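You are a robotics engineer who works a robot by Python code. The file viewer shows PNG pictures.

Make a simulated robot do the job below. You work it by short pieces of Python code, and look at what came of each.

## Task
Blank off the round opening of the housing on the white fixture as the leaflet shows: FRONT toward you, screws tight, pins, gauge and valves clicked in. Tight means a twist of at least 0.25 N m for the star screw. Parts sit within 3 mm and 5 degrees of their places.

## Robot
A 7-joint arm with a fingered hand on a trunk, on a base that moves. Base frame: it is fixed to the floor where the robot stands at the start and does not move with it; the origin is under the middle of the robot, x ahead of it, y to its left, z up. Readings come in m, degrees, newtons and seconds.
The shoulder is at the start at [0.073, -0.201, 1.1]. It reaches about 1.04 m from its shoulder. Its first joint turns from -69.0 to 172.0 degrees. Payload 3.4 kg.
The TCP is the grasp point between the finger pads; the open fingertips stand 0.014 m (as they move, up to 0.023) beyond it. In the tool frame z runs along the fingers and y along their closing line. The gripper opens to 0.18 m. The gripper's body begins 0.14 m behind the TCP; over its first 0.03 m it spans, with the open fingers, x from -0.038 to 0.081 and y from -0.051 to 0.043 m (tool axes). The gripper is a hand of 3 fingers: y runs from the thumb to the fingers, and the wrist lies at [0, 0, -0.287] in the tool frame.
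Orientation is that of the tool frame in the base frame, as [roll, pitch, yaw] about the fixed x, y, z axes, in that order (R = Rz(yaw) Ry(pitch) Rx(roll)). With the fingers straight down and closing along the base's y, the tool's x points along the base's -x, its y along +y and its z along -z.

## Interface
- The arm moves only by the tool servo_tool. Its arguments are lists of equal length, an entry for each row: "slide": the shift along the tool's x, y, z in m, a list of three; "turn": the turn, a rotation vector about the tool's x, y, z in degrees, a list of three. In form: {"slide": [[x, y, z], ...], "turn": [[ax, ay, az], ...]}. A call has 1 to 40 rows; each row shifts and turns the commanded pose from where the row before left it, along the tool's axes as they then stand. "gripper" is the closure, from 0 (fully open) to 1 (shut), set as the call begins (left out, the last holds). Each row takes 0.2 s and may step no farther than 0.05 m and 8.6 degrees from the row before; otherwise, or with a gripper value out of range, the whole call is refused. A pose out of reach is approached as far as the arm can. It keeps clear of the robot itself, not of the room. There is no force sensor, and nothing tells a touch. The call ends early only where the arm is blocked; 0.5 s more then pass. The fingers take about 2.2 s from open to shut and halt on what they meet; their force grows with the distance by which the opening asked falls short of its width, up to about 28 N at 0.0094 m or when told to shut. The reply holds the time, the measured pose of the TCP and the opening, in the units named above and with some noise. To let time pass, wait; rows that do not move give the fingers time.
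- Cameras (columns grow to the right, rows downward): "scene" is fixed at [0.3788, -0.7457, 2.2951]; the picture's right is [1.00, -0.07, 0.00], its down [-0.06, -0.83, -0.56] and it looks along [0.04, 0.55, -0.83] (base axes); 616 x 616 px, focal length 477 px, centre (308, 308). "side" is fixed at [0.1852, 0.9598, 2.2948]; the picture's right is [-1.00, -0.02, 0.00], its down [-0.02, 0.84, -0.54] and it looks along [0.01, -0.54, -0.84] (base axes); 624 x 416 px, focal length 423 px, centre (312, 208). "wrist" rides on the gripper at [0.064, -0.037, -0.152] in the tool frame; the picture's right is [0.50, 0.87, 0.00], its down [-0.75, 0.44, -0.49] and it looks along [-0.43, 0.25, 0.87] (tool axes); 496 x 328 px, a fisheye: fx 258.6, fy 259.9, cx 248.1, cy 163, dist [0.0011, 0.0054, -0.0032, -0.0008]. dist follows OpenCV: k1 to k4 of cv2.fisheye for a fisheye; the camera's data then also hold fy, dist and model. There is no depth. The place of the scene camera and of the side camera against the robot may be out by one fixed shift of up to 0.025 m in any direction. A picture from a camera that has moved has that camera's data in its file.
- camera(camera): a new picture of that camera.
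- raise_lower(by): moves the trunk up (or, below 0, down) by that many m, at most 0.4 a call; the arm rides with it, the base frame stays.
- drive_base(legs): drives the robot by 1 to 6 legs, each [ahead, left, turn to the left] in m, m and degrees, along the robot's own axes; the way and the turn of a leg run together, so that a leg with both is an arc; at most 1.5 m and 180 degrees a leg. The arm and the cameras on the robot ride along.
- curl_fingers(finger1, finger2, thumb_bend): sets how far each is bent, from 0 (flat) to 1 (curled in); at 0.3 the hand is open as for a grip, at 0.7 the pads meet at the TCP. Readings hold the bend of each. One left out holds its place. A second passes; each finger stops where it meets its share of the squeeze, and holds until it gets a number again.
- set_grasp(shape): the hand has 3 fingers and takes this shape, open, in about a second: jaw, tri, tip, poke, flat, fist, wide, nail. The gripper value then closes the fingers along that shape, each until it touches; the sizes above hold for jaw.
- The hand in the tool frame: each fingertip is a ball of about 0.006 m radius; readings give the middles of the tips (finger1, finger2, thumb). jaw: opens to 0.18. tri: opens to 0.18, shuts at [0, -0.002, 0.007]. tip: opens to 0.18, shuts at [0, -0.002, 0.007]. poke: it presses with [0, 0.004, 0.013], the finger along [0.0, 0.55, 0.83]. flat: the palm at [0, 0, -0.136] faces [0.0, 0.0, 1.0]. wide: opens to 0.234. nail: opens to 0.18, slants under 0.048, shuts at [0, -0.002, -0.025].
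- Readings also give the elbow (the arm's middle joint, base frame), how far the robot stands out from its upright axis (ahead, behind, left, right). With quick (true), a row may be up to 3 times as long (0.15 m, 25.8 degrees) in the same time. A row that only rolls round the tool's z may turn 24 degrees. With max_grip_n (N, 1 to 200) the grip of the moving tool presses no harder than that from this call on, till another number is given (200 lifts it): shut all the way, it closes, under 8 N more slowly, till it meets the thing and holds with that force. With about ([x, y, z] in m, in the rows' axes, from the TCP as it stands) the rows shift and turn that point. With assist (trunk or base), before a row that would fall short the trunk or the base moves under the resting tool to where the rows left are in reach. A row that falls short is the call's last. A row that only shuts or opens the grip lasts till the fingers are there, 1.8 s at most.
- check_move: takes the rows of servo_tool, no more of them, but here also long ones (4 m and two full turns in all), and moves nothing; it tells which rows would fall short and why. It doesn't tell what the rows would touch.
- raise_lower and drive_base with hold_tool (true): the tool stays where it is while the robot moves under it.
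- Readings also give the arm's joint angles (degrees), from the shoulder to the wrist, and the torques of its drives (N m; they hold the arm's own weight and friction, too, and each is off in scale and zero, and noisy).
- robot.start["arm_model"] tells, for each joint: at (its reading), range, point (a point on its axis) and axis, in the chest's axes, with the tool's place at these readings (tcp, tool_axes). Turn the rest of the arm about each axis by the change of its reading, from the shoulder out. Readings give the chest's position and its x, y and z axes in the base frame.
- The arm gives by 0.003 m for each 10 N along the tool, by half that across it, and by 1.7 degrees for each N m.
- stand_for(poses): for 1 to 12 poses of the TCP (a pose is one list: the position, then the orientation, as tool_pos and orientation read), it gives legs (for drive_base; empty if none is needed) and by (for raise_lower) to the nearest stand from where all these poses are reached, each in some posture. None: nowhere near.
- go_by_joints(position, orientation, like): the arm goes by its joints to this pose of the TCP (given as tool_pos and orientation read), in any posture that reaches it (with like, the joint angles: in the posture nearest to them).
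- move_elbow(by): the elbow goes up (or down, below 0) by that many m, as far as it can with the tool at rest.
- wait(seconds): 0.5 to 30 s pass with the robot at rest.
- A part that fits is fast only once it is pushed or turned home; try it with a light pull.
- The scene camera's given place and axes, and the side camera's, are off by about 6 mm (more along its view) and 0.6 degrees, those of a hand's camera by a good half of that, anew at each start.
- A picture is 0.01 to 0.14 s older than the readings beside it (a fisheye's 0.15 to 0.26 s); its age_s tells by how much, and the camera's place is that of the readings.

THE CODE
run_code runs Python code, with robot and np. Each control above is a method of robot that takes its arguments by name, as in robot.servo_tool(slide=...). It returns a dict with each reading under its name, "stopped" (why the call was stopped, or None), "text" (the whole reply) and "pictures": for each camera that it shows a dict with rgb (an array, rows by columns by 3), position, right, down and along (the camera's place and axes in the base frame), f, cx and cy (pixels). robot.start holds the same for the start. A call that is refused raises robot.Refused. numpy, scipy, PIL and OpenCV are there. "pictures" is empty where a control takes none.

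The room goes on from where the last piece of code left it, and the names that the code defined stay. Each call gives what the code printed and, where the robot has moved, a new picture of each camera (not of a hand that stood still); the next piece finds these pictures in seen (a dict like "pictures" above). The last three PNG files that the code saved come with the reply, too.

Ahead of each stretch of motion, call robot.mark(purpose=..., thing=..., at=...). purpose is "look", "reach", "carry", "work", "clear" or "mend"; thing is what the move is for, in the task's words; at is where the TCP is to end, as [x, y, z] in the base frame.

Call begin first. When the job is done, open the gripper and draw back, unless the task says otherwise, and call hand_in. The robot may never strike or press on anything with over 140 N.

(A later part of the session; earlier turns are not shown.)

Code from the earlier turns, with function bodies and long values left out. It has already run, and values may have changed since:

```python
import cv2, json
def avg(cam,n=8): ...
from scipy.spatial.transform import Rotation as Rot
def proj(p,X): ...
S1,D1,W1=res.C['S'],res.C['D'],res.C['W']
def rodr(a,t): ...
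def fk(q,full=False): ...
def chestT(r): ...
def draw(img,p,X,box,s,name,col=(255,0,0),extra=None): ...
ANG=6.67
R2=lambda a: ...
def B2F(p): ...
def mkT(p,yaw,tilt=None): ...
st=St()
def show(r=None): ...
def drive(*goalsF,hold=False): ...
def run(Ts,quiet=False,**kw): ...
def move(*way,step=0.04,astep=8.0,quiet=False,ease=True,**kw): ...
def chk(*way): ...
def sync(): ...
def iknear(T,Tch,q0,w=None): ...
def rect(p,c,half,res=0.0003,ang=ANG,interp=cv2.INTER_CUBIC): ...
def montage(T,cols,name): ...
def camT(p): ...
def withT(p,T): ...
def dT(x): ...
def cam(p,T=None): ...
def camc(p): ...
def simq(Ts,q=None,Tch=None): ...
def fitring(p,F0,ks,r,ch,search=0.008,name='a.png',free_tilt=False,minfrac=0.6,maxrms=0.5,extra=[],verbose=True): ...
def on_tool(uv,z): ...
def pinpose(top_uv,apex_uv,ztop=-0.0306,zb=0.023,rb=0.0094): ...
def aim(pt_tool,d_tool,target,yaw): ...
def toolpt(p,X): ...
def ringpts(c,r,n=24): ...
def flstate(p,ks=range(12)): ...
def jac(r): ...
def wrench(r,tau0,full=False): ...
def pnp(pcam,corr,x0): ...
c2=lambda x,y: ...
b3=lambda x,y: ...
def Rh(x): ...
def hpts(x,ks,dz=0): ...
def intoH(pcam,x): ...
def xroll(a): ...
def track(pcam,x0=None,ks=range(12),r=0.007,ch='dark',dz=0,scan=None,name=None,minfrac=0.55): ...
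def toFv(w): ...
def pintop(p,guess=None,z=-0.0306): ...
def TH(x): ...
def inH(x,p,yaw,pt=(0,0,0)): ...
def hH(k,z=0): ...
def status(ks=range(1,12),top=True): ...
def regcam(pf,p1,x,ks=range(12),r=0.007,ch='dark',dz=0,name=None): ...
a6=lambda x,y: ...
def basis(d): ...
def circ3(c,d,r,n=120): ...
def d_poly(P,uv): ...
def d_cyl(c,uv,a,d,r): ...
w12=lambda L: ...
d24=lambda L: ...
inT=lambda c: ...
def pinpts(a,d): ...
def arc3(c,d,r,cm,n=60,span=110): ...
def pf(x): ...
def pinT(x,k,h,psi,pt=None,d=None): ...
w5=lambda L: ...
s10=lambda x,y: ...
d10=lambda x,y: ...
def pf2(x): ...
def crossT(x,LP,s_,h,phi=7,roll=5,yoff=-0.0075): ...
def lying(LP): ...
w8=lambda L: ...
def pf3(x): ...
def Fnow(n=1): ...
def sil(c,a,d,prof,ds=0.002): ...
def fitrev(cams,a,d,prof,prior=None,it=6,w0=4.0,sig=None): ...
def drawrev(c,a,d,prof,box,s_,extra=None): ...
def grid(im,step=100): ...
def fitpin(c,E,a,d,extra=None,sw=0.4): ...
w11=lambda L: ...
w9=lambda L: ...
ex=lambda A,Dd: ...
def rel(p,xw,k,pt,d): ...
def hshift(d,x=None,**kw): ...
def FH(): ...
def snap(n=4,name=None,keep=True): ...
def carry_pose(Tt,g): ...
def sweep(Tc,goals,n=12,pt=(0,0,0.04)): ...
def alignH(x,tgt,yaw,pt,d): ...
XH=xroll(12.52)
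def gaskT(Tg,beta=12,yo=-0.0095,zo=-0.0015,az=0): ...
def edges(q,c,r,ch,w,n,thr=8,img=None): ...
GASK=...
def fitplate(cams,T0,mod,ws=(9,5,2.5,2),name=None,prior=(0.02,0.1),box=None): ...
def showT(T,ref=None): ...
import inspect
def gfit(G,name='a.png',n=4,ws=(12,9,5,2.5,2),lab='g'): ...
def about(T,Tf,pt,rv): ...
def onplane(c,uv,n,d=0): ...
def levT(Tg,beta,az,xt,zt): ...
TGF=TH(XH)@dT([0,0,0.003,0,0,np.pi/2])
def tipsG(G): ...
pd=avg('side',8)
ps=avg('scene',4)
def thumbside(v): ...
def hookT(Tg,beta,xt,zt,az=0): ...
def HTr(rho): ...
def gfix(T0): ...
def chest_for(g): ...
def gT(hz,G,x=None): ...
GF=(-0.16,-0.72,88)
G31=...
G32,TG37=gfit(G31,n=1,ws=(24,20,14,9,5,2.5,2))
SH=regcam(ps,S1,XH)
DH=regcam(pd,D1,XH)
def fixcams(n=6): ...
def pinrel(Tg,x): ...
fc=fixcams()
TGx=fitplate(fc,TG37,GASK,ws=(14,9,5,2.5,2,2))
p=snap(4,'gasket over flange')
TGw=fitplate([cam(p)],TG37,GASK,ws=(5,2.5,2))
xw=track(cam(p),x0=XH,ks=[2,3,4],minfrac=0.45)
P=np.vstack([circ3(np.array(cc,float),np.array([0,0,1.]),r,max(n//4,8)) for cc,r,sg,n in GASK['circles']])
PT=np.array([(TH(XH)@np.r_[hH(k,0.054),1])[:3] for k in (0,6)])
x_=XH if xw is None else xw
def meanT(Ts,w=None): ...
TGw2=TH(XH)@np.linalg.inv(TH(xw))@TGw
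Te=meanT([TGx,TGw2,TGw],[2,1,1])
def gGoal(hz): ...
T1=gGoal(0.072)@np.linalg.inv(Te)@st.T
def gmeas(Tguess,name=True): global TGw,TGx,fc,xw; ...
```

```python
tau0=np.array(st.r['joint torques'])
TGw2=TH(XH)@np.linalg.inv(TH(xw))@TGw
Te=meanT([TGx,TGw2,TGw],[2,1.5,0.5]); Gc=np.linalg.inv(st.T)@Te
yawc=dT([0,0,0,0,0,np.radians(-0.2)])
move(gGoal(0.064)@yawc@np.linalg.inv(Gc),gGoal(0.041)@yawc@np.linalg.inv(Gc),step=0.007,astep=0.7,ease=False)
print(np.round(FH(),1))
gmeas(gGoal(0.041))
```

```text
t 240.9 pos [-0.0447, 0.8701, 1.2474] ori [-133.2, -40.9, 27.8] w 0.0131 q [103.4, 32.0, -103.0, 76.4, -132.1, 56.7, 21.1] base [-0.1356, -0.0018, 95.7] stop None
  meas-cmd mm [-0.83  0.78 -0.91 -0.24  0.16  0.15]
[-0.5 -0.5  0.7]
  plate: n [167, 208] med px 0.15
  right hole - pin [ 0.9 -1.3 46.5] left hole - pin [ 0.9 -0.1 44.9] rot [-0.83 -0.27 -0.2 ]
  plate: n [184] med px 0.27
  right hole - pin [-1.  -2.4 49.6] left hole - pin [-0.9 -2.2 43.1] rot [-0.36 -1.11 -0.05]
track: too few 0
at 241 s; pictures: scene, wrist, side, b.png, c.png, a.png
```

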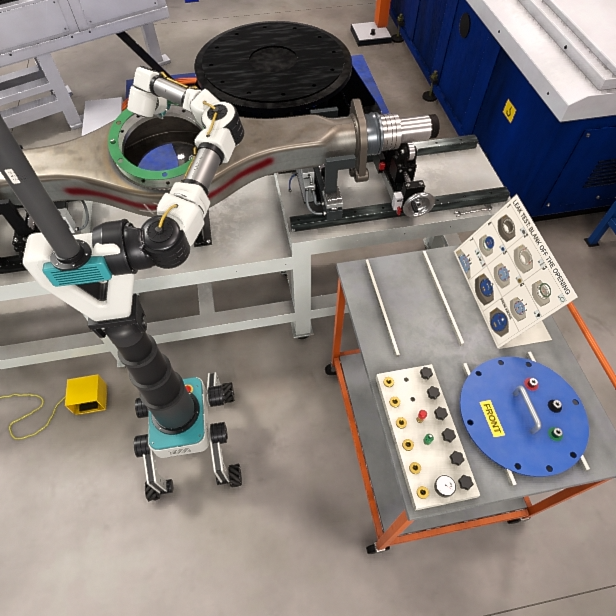

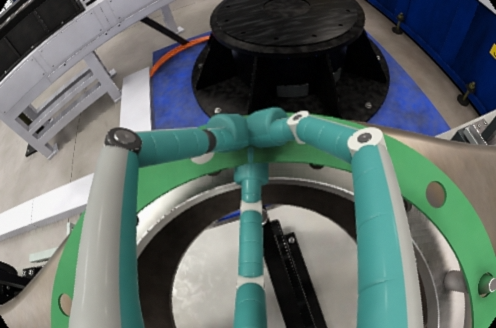

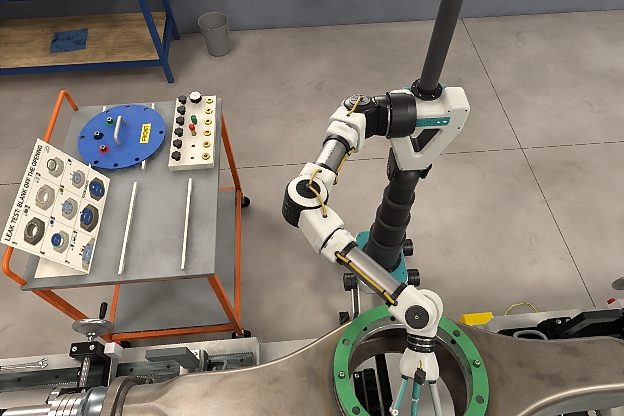

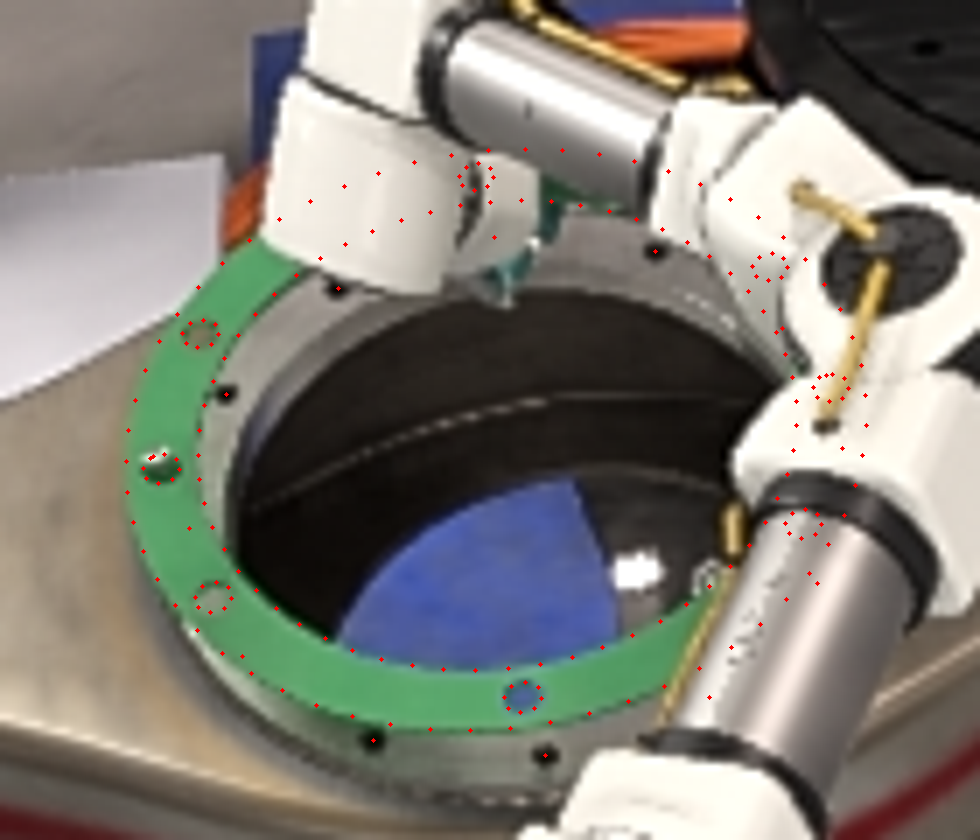

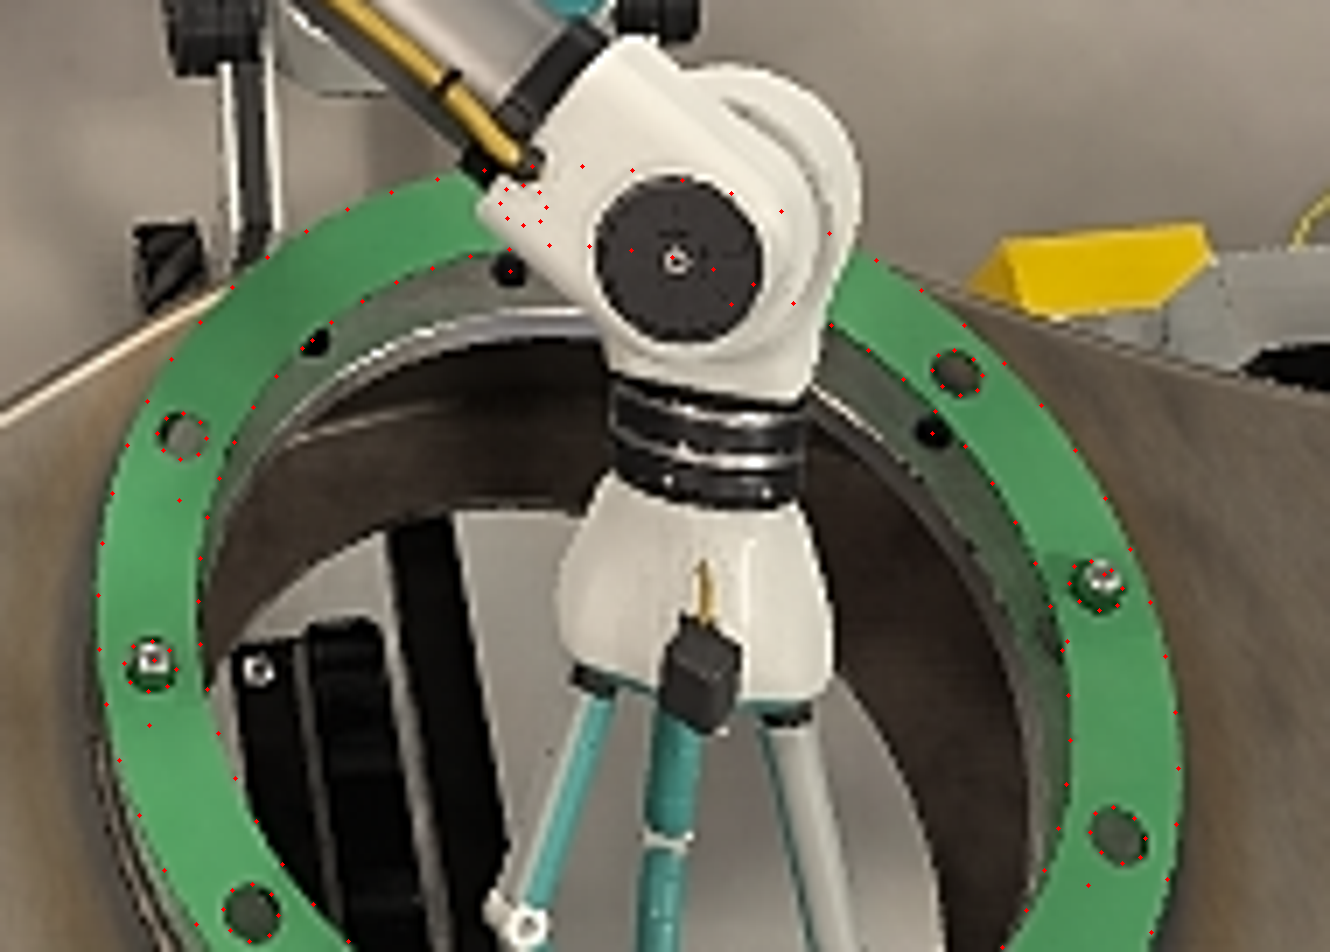

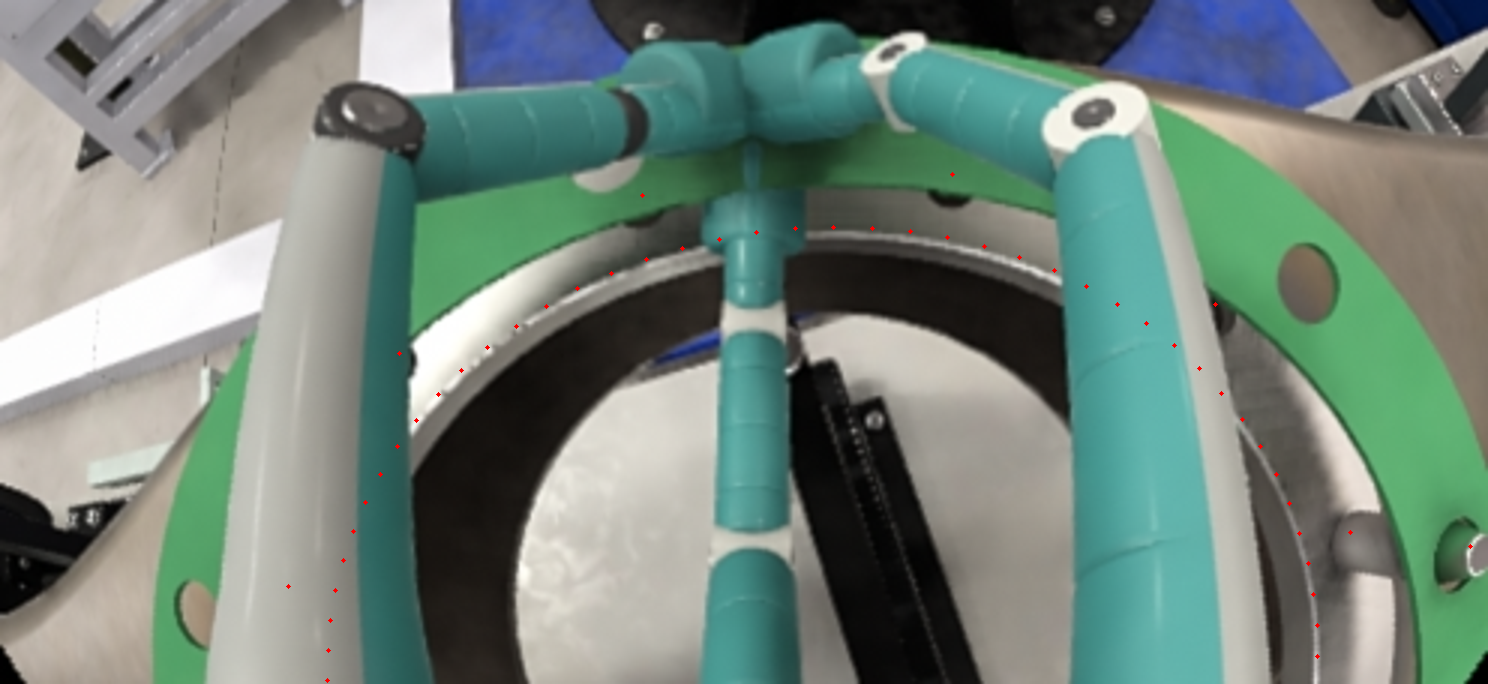

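```python
T1=st.T.copy(); T1[:3,3]+=Rh(XH)@[-0.0005,0.0006,-0.027]
move(T1,step=0.006,ease=False)
print(np.round(FH(),1))
gmeas(gGoal(0.016))
```

```text
t 242.4 pos [-0.0449, 0.8761, 1.2216] ori [-133.2, -40.9, 27.8] w 0.013 q [102.2, 30.8, -104.8, 74.9, -133.2, 54.6, 23.0] base [-0.1356, -0.0018, 95.7] stop None
  meas-cmd mm [ 0.21  0.44 -0.48 -0.24  0.16  0.15]
[-0.9  0.3 -1.4]
  plate: n [148, 184] med px 0.16
  right hole - pin [ 0.9 -0.6 21.7] left hole - pin [ 0.9  0.5 15. ] rot [-1.02 -1.15 -0.19]
  plate: n [165] med px 0.29
  right hole - pin [-1.3 -1.6 26.5] left hole - pin [-1.1 -1.9 14.6] rot [-0.91 -2.02  0.04]
track: too few 0
at 242 s; pictures: scene, wrist, side, b.png, c.png, a.png
```

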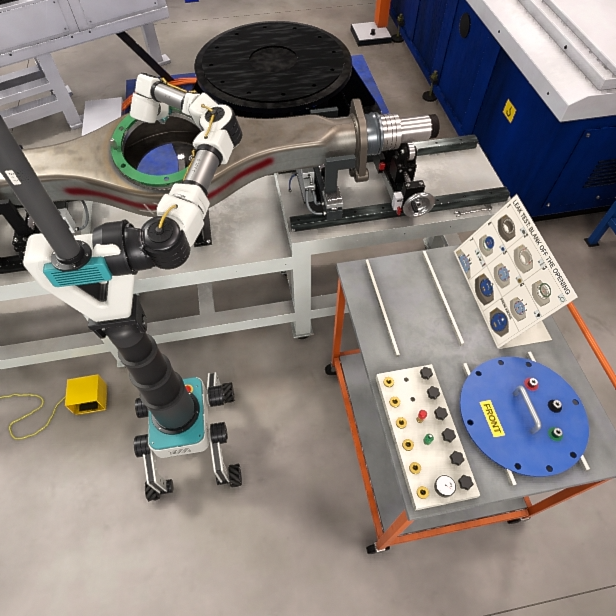

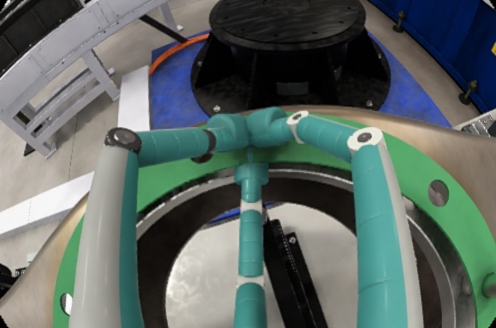

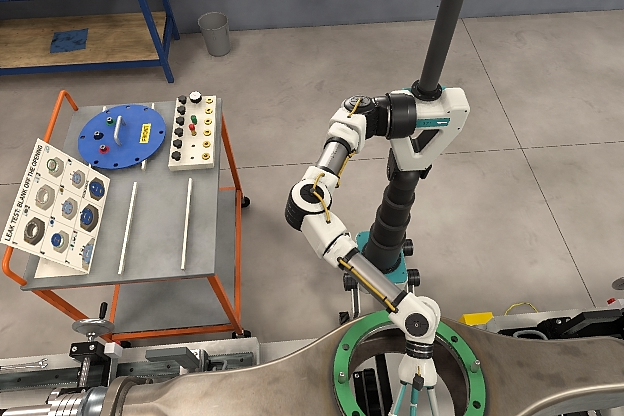

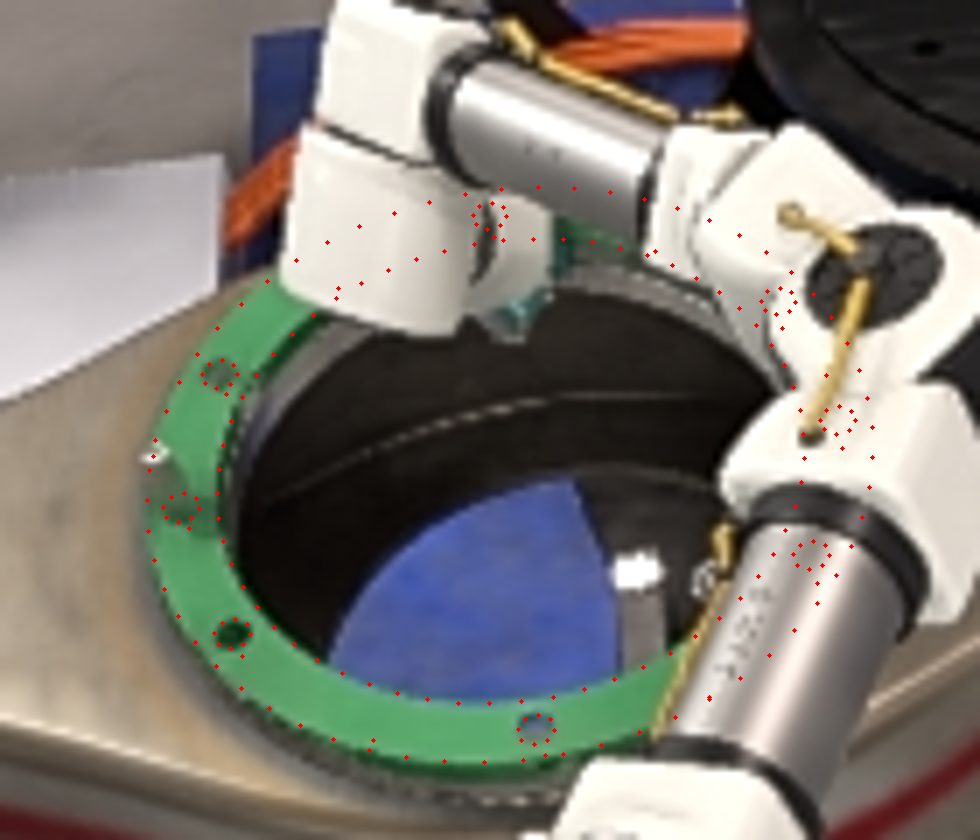

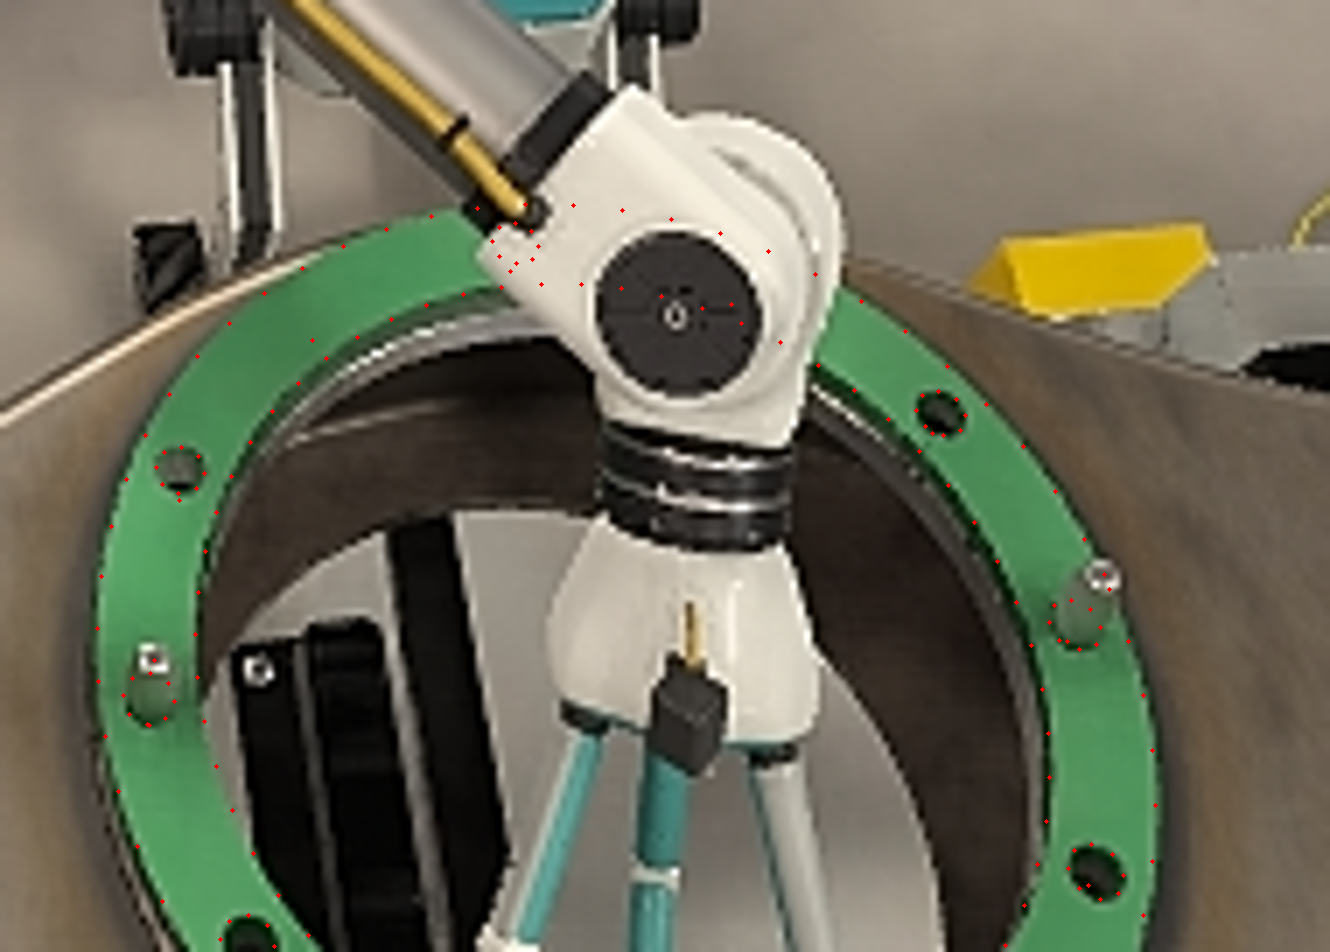

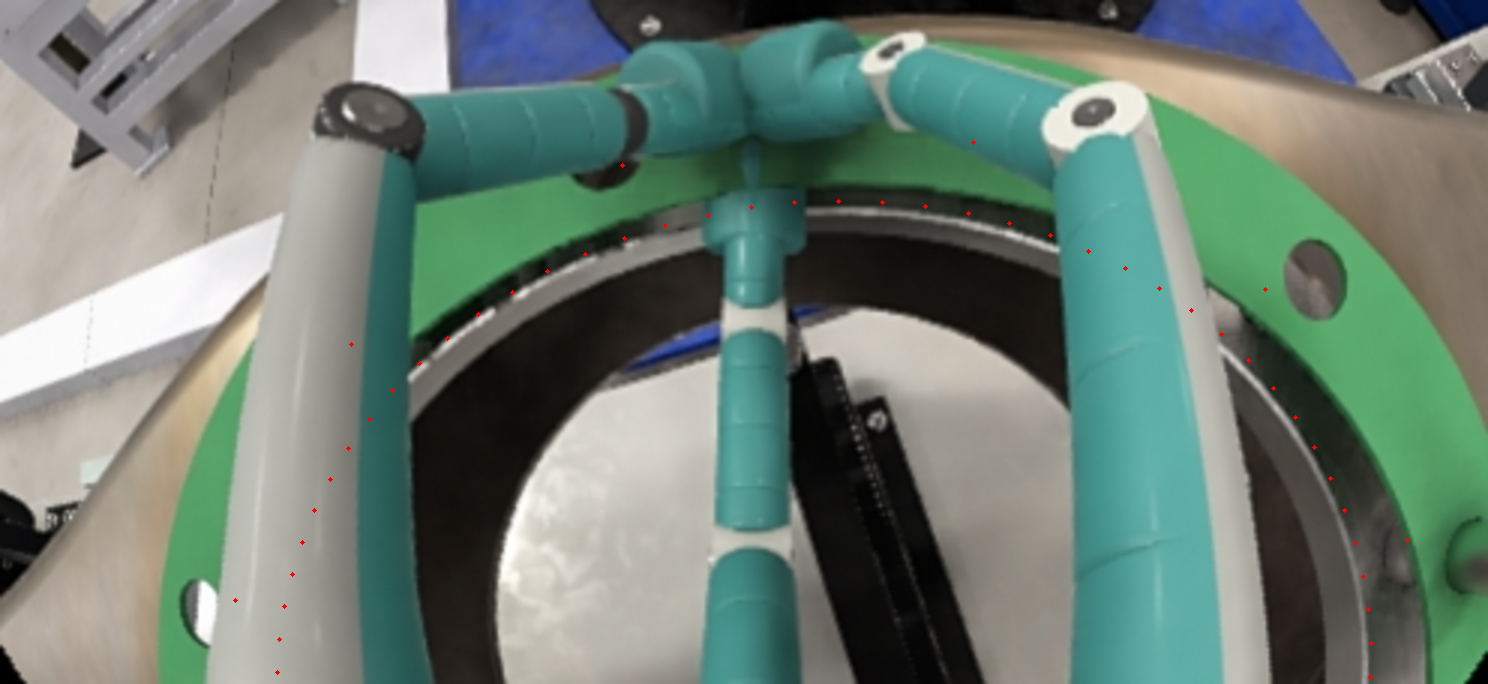

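```python
er=Rh(XH)@np.r_[R2(78)@[1,0],0]; nh=Rh(XH)[:,2]
def off(T,d): T=T.copy(); T[:3,3]+=d; return T
T0=st.T.copy()
W_=[off(T0,-0.003*er+0.003*nh),off(T0,-0.010*er+0.005*nh),off(T0,-0.024*er+0.005*nh),off(T0,-0.040*er+0.025*nh),off(T0,-0.05*er+0.06*nh)]
robot.mark(purpose='clear',thing='gasket',at=list(map(float,W_[-1][:3,3])))
run([T0]+W_[:2]+[off(T0,-0.017*er+0.005*nh),W_[2],off(T0,-0.033*er+0.012*nh),W_[3],off(T0,-0.046*er+0.045*nh),W_[4]],gripper=0.85)
gmeas(gGoal(0.0))
```

```text
t 245.5 pos [-0.0481, 0.8147, 1.2693] ori [-132.7, -41.1, 27.4] w 0.0266 q [108.1, 35.6, -104.2, 89.0, -132.5, 63.3, 27.0] base [-0.1356, -0.0018, 95.7] stop None
  meas-cmd mm [ 0.28  0.59 -0.76  0.19  0.16  0.08]
  plate: n [192, 201] med px 0.15
  right hole - pin [ 0.5 -1.3  1.8] left hole - pin [ 0.5 -0.5  3.9] rot [ 0.08  0.36 -0.15]
  plate: n [137] med px 0.08
  right hole - pin [-1.3 -2.6  5.7] left hole - pin [-1.3 -3.   2.8] rot [ 0.08 -0.5   0.07]
track: too few 0
at 245 s; pictures: scene, wrist, side, b.png, c.png, a.png
```

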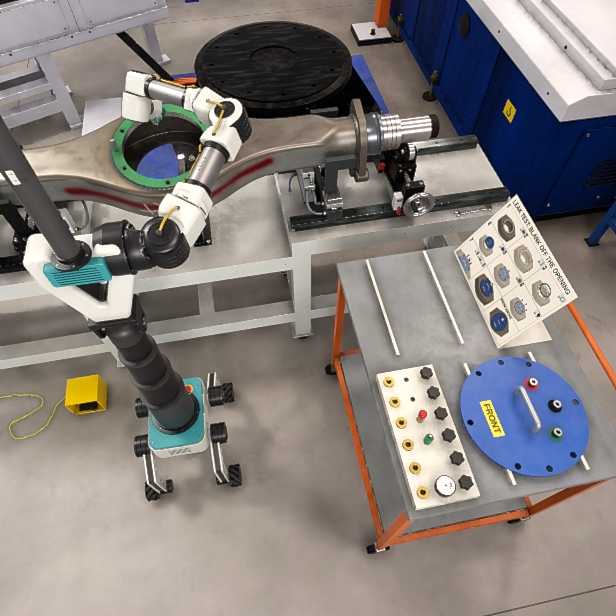

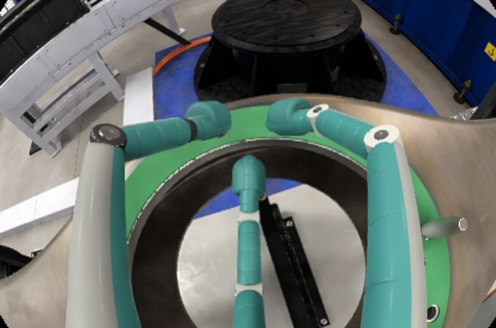

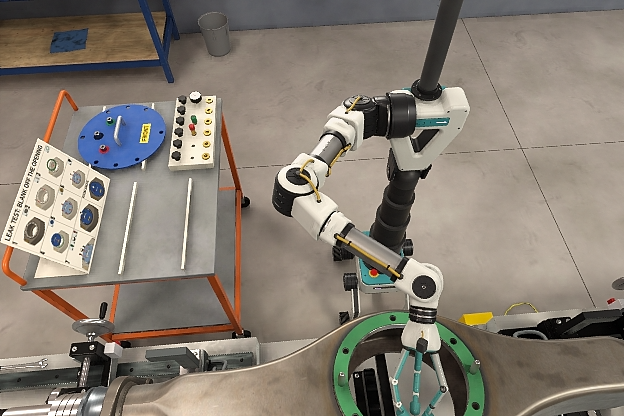

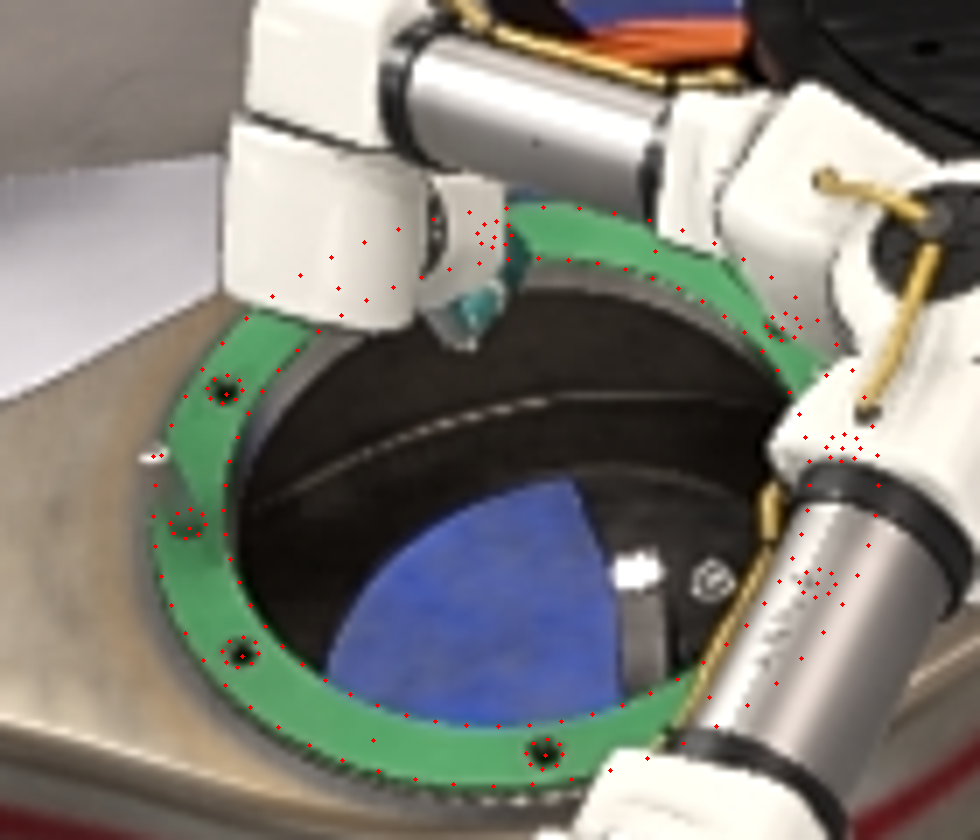

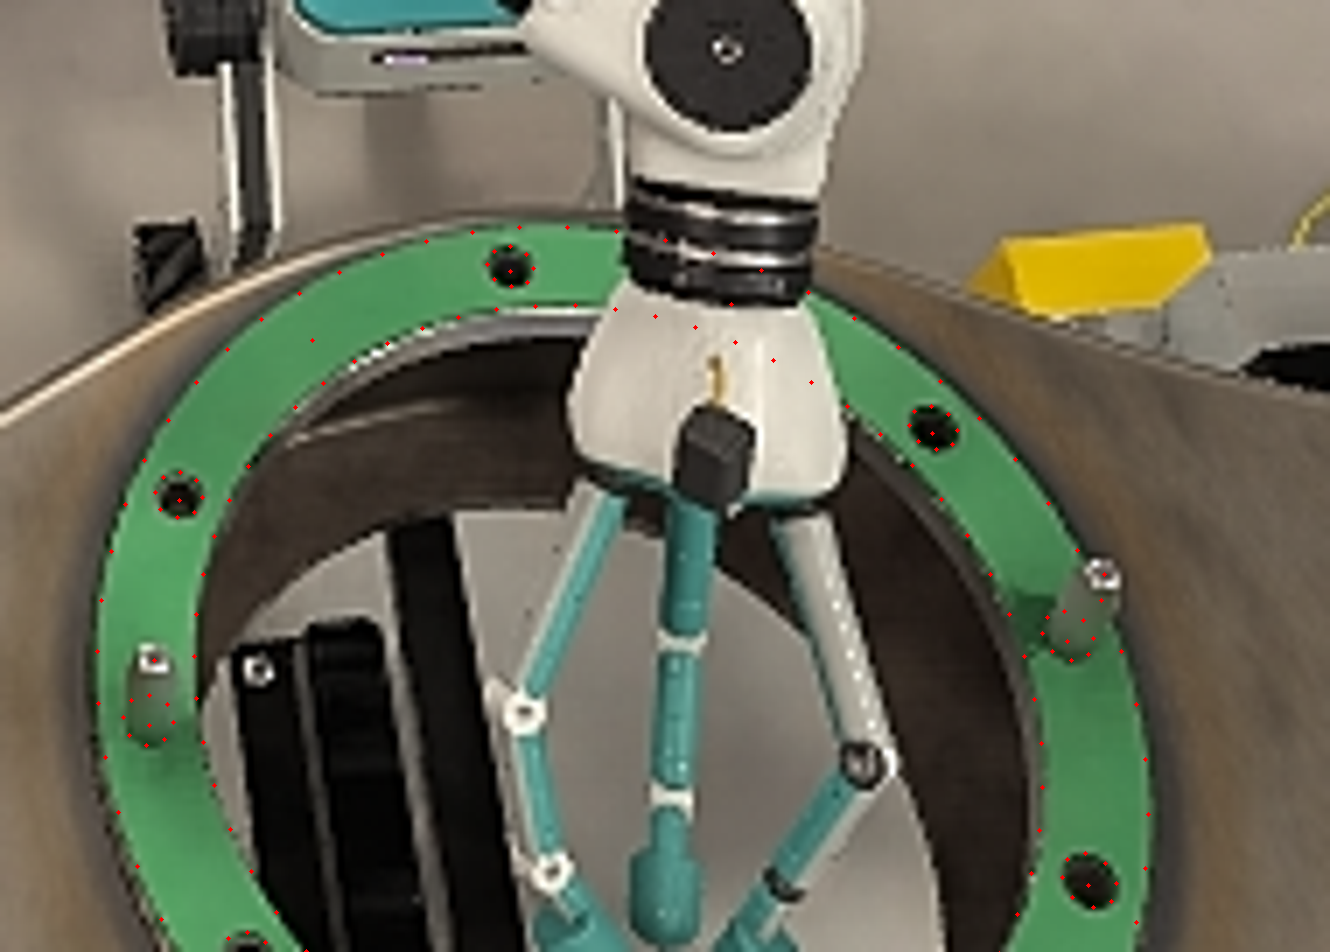

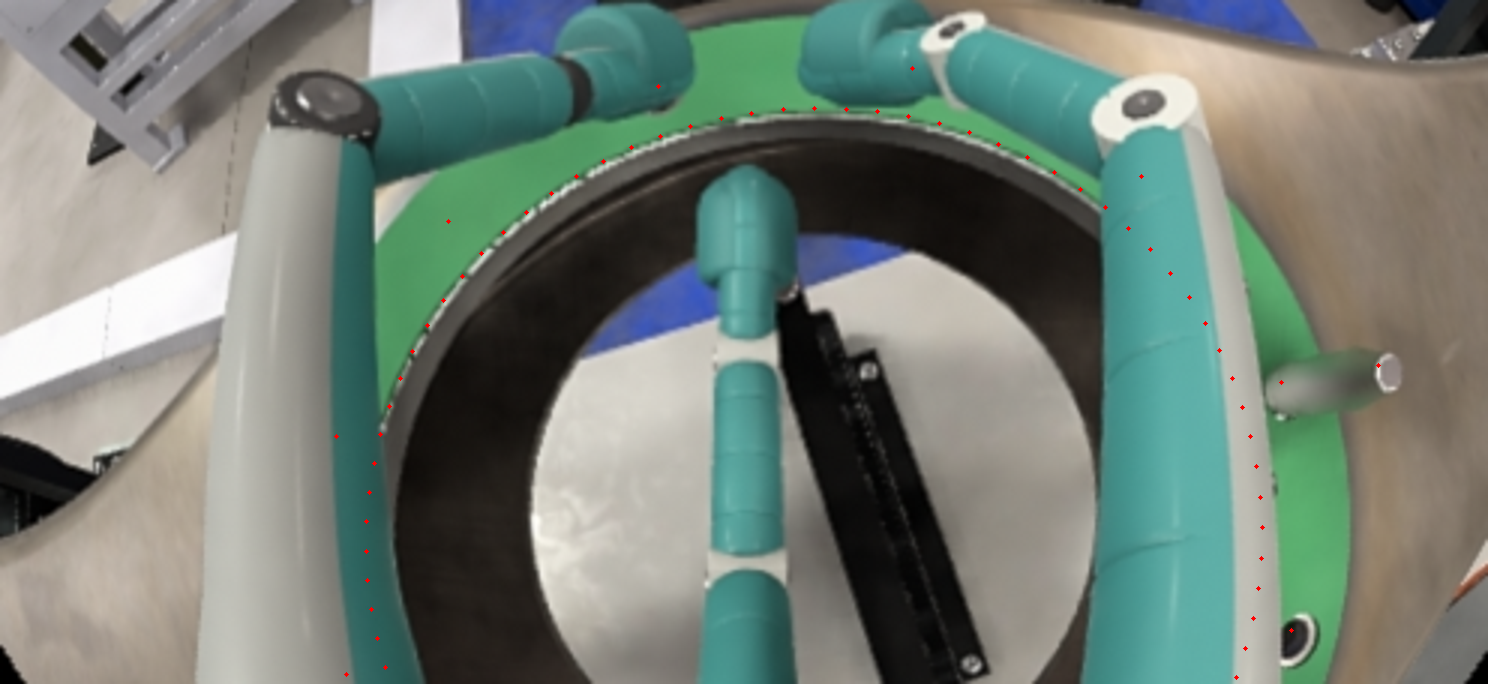

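```python
COV={'ch':'blue','circles':[((0,0,0),0.185,1,240)]+[(tuple(np.r_[R2(a)@[0.168,0],0]),0.009,-1,24) for a in (0,60,90,120,180,240,270,300)]}
TC0=dT([1.0377,-0.2886,0.927,0,0,np.radians(ANG)])
sc=withT(fc[0],camT(S1)); sd=withT(fc[1],camT(D1))
TC1=fitplate([sc,sd],TC0,COV,ws=(12,7,4,2.5,2)); showT(TC1,TC0)
tl=[]
for c in (sc,sd):
    q=withT(c,np.linalg.inv(TC1)@camT(c)); im,xy=rect(q,[0,0,0],0.2,0.0006,ang=0); im=im.copy(); cv2.drawMarker(im,(333,333),(255,0,0),0,20,1); tl.append(im)
montage(tl,2,'a.png')
tl=[]
for i,v in enumerate(st.views):
    c=cam(v); X=(TC1@[0,0,0.04,1])[:3]; uv=proj(c,X)[0]
    if 10<uv[0]<490 and 10<uv[1]<320 and (X-c['position'])@c['along']>0 and np.linalg.norm(X-c['position'])<0.75: print(i,v['name'],np.round(uv),round(np.linalg.norm(X-c['position']),2))
```

```text
plate: n [216, 216] med px 0.18
   [-5.4 -1.4 -2.9] mm [-0.1  -0.7   0.16] deg
2 tray1 [119. 240.] 0.54
115 g [470. 249.] 0.7
at 245 s; pictures: a.png
```

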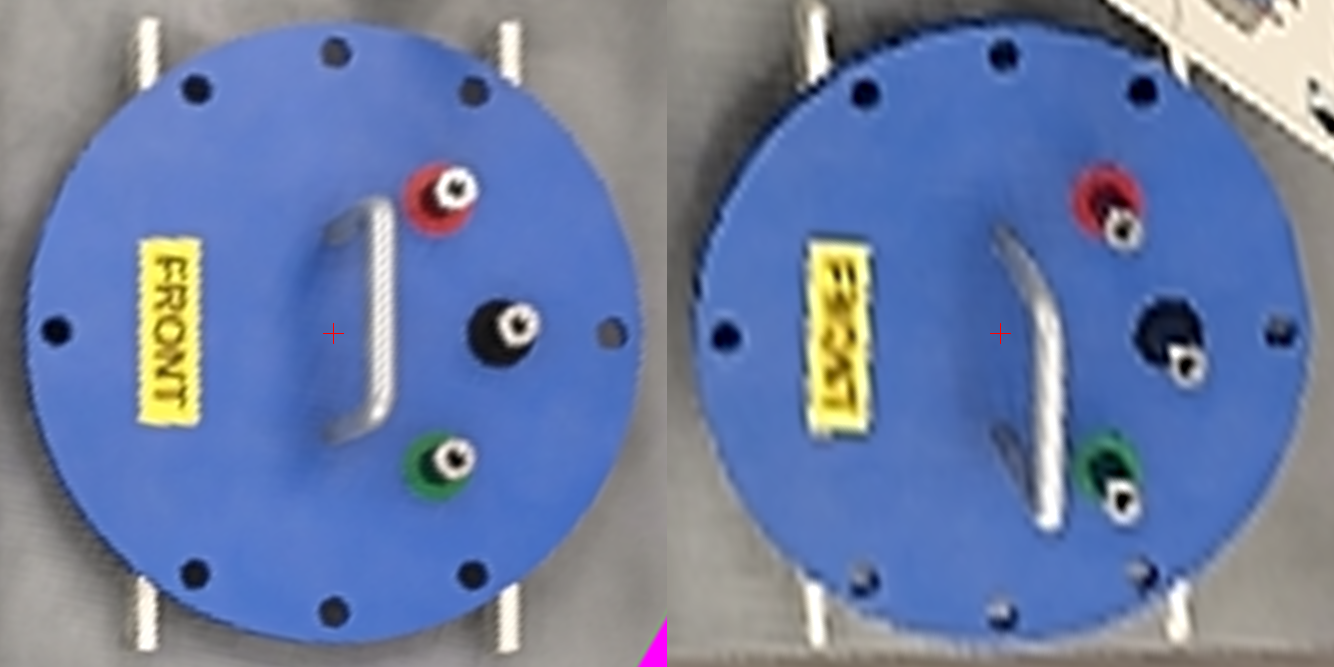

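```python
def barT(Tc,beta=10,dz=0,yo=-0.002,h=-0.011,hb=0.054):
    T=mkT([0,0,0],-90); T[:3,:3]=Rot.from_euler('y',-beta,degrees=True).as_matrix()@T[:3,:3]
    T[:3,3]=np.array([0,0,hb+dz])-T[:3,:3]@[0,yo,h]; return Tc@T
TCw=TC0.copy(); TCw[:3,:3]=(TC0@dT([0,0,0,0,0,np.radians(0.16)]))[:3,:3]
def cGoal(hz,x=None): return TH(XH if x is None else x)@dT([0,0,0.011+hz,0,0,np.pi/2])
def ikat(T,g,q0=None):
    Tch=chest_for(g); qq,e=iknear(T,Tch,st.r['joint angles'] if q0 is None else q0); P_=fk(qq,True)[1]; print(g,np.round(qq),round(e,2),'elbow',np.round(B2F((Tch@np.r_[P_[3],1])[:3]),2),'wrist',np.round(B2F((Tch@np.r_[P_[5],1])[:3]),2)); return qq
for g in [(0.19,-0.99,2),(0.19,-1.04,8),(0.2,-1.08,10)]:
    ikat(barT(TCw),g,[80,27,-91,52,-104,67,38])
for g in [(-0.17,-0.72,92),(-0.12,-0.72,98),(-0.12,-0.76,98)]:
    for hz in (0.11,0): ikat(barT(cGoal(hz)),g,[100,35,-91,60,-95,90,38])
GC=(0.19,-1.04,8)
Tp=barT(TCw,dz=0.31); Tc_=carry_pose(Tp,GC); print(np.round(B2F(Tc_[:3,3]),3),np.round(B2F(st.T[:3,3]),3)); print(np.round(simq([Tc_]),1)); chk(Tc_)
print(np.round(sweep(Tc_,[GC],n=8),2))
```

```text
(0.19, -0.99, 2) [170. -23. -36.  68. -11.  35. -22.] 135.93 elbow [ 0.25 -1.02  1.74] wrist [-0.03 -0.84  1.87]
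(0.19, -1.04, 8) [170. -23. -40.  64. -11.  35. -23.] 147.31 elbow [ 0.25 -1.06  1.74] wrist [-0.03 -0.89  1.88]
(0.2, -1.08, 10) [170. -23. -40.  62. -12.  36. -23.] 160.09 elbow [ 0.27 -1.1   1.74] wrist [-0.02 -0.94  1.89]
(-0.17, -0.72, 92) [ -46.  -23. -147.   39. -164.   73.  -16.] 277.51 elbow [-0.13 -0.96  1.17] wrist [-0.29 -1.29  1.16]
(-0.17, -0.72, 92) [ -47.  -23. -147.   42. -164.   71.  -18.] 254.28 elbow [-0.13 -0.97  1.18] wrist [-0.29 -1.29  1.19]
(-0.12, -0.72, 98) [ -46.  -23. -147.   38. -164.   72.  -15.] 295.07 elbow [-0.06 -0.96  1.17] wrist [-0.18 -1.3   1.15]
(-0.12, -0.72, 98) [ -47.  -23. -147.   41. -164.   70.  -17.] 273.56 elbow [-0.05 -0.96  1.18] wrist [-0.18 -1.3   1.19]
(-0.12, -0.76, 98) [ -42.  -23. -147.   43. -164.   73.  -15.] 272.1 elbow [-0.06 -0.98  1.15] wrist [-0.19 -1.32  1.15]
(-0.12, -0.76, 98) [ -43.  -23. -147.   46. -164.   71.  -17.] 251.32 elbow [-0.06 -0.99  1.16] wrist [-0.19 -1.32  1.17]
[0.071 0.036 1.28 ] [0.026 0.076 1.27 ]
[[102.4  19.7 -81.8  30.  -98.1  96.7  17.4   0.    0.1  -0.3   1.5]]
every row is in reach
fingertips at the last pose, as now bent (base frame): [[0.018, 0.771, 1.271], [-0.017, 0.772, 1.271], [0.002, 0.801, 1.276]]
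[[ 0.27 -0.02  1.24 -0.42  0.21 -0.39]
 [ 0.45 -0.11  1.24 -0.41  0.3  -0.37]
 [ 0.61 -0.23  1.24 -0.42  0.38 -0.33]
 [ 0.75 -0.38  1.24 -0.45  0.44 -0.29]
 [ 0.86 -0.56  1.24 -0.5   0.48 -0.25]
 [ 0.93 -0.74  1.24 -0.57  0.51 -0.21]
 [ 0.98 -0.94  1.24 -0.65  0.51 -0.16]
 [ 0.98 -1.15  1.24 -0.75  0.49 -0.11]]
at 245 s; pictures: scene, wrist, side
```

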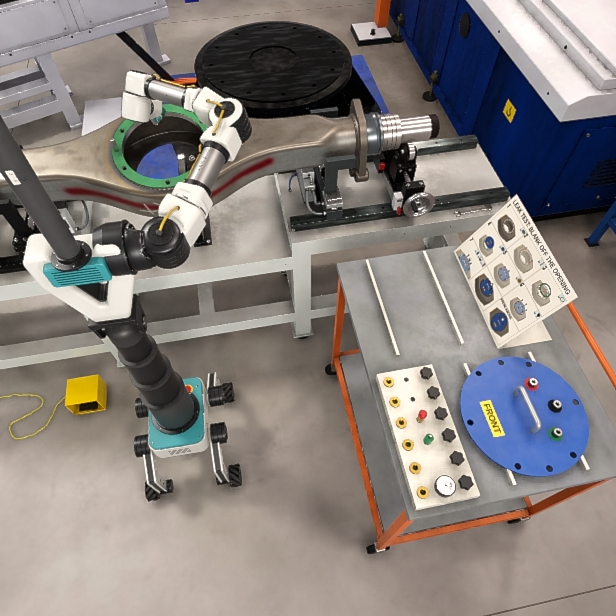

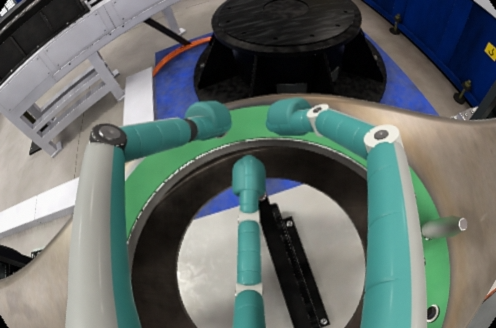

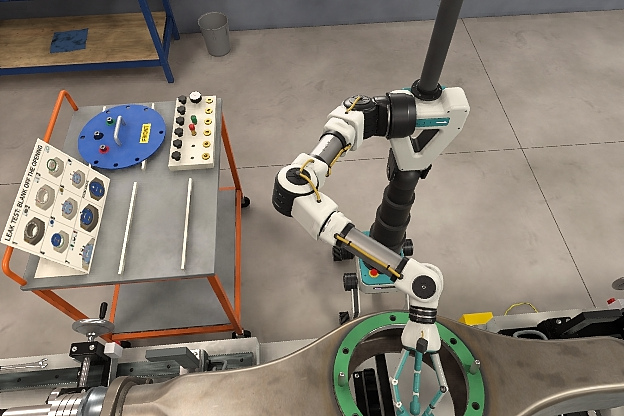

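```python
print(np.round(chest_for((0.19,-1.04,8)),3)); print(np.round(chestT(st.r),3)); print(np.round(barT(TCw),3)); print(st.r['robot x, y, heading'])
print(np.round(chestT(st.r)@fk(st.r['joint angles']),3)); print(np.round(st.T,3))
```

```text
[[ 0.968 -0.25   0.005  0.252]
 [ 0.25   0.968 -0.002 -0.276]
 [-0.005  0.004  1.     1.39 ]
 [ 0.     0.     0.     1.   ]]
[[-0.096 -0.995  0.003 -0.134]
 [ 0.995 -0.096  0.005  0.005]
 [-0.005  0.004  1.     1.39 ]
 [ 0.     0.     0.     1.   ]]
[[ 0.119 -0.978  0.172  1.038]
 [-0.993 -0.117  0.021 -0.289]
 [ 0.    -0.174 -0.985  0.97 ]
 [ 0.     0.     0.     1.   ]]
[-0.1356, -0.0018, 95.7]
[[-0.295 -0.66   0.691  0.887]
 [-0.852  0.509  0.122 -0.494]
 [-0.432 -0.553 -0.713  1.171]
 [ 0.     0.     0.     1.   ]]
[[ 0.668  0.742  0.06  -0.048]
 [ 0.348 -0.383  0.856  0.814]
 [ 0.658 -0.55  -0.514  1.27 ]
 [ 0.     0.     0.     1.   ]]
at 245 s; pictures: none, as the robot has not moved
```

```python
am=robot.start['arm_model']; print({k:v for k,v in am.items() if k in('tcp','tool_axes')})
TOOL0=np.eye(4); TOOL0[:3,3]=am['tcp']; TOOL0[:3,:3]=Rot.from_matrix(np.array(am['tool_axes']).T).as_matrix()
def fk(q,full=False,JP=JP,JA=JA,Q0=Q0,T0=TOOL0):
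    T=np.eye(4); P=[];A=[]
    for i in range(7):
        P.append(T[:3,:3]@JP[i]+T[:3,3]);A.append(T[:3,:3]@JA[i])
        R=rodr(JA[i],np.radians(q[i]-Q0[i])); M=np.eye(4); M[:3,:3]=R; M[:3,3]=JP[i]-R@JP[i]; T=T@M
    return (T@T0,np.array(P),np.array(A)) if full else T@T0
showT(chestT(st.r)@fk(st.r['joint angles']),st.T)
for g in [(0.19,-0.99,2),(0.19,-1.04,8),(0.2,-1.08,10)]:
    ikat(barT(TCw),g,[80,27,-91,52,-104,67,38])
for g in [(-0.17,-0.72,92),(-0.12,-0.72,98),(-0.12,-0.76,98)]:
    for hz in (0.11,0): ikat(barT(cGoal(hz)),g,[100,35,-91,60,-95,90,38])
print(np.round(simq([Tc_]),1))
import re
names=set()
for n,f in list(globals().items()):
    if inspect.isfunction(f) and f.__module__==fk.__module__: names|={x for x in f.__code__.co_names if x in globals() and not inspect.isfunction(globals()[x]) and not inspect.ismodule(globals()[x])}
print(sorted(names))
```

```text
{'tcp': [0.2453, -0.3825, 0.2556], 'tool_axes': [[-0.9836, 0.0005, -0.1805], [0.002, 1.0, -0.0083], [0.1805, -0.0085, -0.9835]]}
   [-2.5 -3.7 -2.8] mm [0.21 0.22 0.07] deg
(0.19, -0.99, 2) [ 79.  17. -86.  28. -98.  71.  13.] 0.0 elbow [ 0.59 -1.26  1.32] wrist [ 0.93 -1.15  1.25]
(0.19, -1.04, 8) [ 79.  23. -88.  37. -98.  71.  22.] 0.0 elbow [ 0.61 -1.3   1.32] wrist [ 0.93 -1.15  1.25]
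(0.2, -1.08, 10) [ 79.  24. -89.  41. -99.  71.  28.] 0.0 elbow [ 0.63 -1.34  1.32] wrist [ 0.93 -1.15  1.25]
(-0.17, -0.72, 92) [108.  43. -86.  80. -94.  91.  39.] 0.0 elbow [ 0.25 -0.39  1.49] wrist [ 0.   -0.16  1.59]
(-0.17, -0.72, 92) [100.  43. -89.  81. -99.  81.  40.] 0.0 elbow [ 0.26 -0.38  1.44] wrist [ 0.   -0.14  1.48]
(-0.12, -0.72, 98) [109.  45. -86.  84. -95.  93.  46.] 0.0 elbow [ 0.28 -0.36  1.49] wrist [ 0.   -0.16  1.59]
(-0.12, -0.72, 98) [ 101.   46.  -89.   85. -100.   83.   47.] 0.0 elbow [ 0.29 -0.35  1.44] wrist [ 0.   -0.14  1.48]
(-0.12, -0.76, 98) [108.  41. -87.  75. -95.  91.  41.] 0.0 elbow [ 0.26 -0.39  1.49] wrist [ 0.   -0.16  1.59]
(-0.12, -0.76, 98) [100.  42. -90.  76. -99.  82.  42.] 0.0 elbow [ 0.26 -0.38  1.44] wrist [ 0.   -0.14  1.48]
[[102.4  19.7 -81.8  30.  -98.1  96.7  17.5   0.    0.1  -0.3   1.5]]
['ANG', 'AX', 'C', 'CF', 'CH', 'CHN', 'CT', 'D0', 'D1', 'DH', 'ER', 'E_', 'FL', 'FT', 'GASK', 'H', 'HE', 'HN', 'HST', 'HT', 'M', 'OBS', 'PD', 'QR', 'RB', 'Rot', 'S0', 'S1', 'SH', 'T', 'TG5', 'TGw', 'TGx', 'T_rest', 'Tt', 'W0', 'XH', 'c_', 'cd', 'covang', 'csn', 'cw', 'cw2', 'fc', 'gang', 'k', 'nv', 'obs', 'p', 'pd', 'ptip', 'r', 'r_', 'robot', 'st', 'tau0', 'ud', 'us', 'x', 'xw', 'y0']
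at 245 s; pictures: none, as the robot has not moved
```

```python
GC=(0.2,-1.06,10)
Tp=TCw@dT([-0.07,0,0.32,0,0,0])@np.linalg.inv(TCw)@barT(TCw); Tc_=carry_pose(Tp,GC)
sw=sweep(Tc_,[GC],n=12); print(np.round(sw[:,3:].max(0),2),np.round(simq([Tc_]),1)); print(np.round(sw[:,:3],2).tolist())
robot.mark(purpose='reach',thing='cover',at=list(map(float,barT(TCw)[:3,3])))
move(Tc_,gripper=0.615,max_grip_n=200)
drive(GC); sync()
Tq=barT(TCw,dz=0.075); chk(Tq); move(Tq)
p=snap(4,'cover above'); TC2=fitplate([cam(p)],TCw,COV,ws=(14,9,5,2.5,2),name='a.png'); showT(TC2,TCw)
```

```text
[-0.42  0.52 -0.11] [[106.5  33.7 -89.1  60.6 -89.   97.4  36.3   0.    0.2  -0.4   1.5]]
[[0.18, -0.08, 1.25], [0.3, -0.12, 1.25], [0.41, -0.19, 1.25], [0.51, -0.26, 1.25], [0.6, -0.35, 1.25], [0.69, -0.44, 1.25], [0.76, -0.54, 1.25], [0.82, -0.66, 1.25], [0.86, -0.77, 1.25], [0.89, -0.9, 1.25], [0.91, -1.02, 1.25], [0.91, -1.15, 1.25]]
t 247.9 pos [0.0015, 0.6981, 1.2888] ori [-170.1, 0.3, -4.1] w 0.0682 q [107.5, 34.3, -91.3, 62.5, -87.5, 96.1, 37.5] base [-0.1356, -0.0018, 95.7] stop None
  meas-cmd mm [-1.33  2.22 -1.02 -0.08  0.31  0.04]
base F [ 0.1923 -1.0612] 9.23 None
every row is in reach
fingertips at the last pose, as now bent (base frame): [[1.023, -0.325, 1.035], [1.015, -0.256, 1.035], [1.078, -0.283, 1.045]]
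t 254.6 pos [1.0356, -0.2856, 1.0467] ori [-170.2, 0.0, -83.1] w 0.0682 q [87.3, 25.9, -93.8, 44.9, -93.2, 75.8, 28.9] base [0.2494, -0.2958, 15.9] stop None
  meas-cmd mm [-2.04  3.01  1.88 -0.02  0.2   0.07]
  plate: n [268] med px 0.21
   [ 1.9 -2.3 -2.2] mm [ 0.09  0.39 -0.18] deg
at 255 s; pictures: scene, wrist, side, a.png
```

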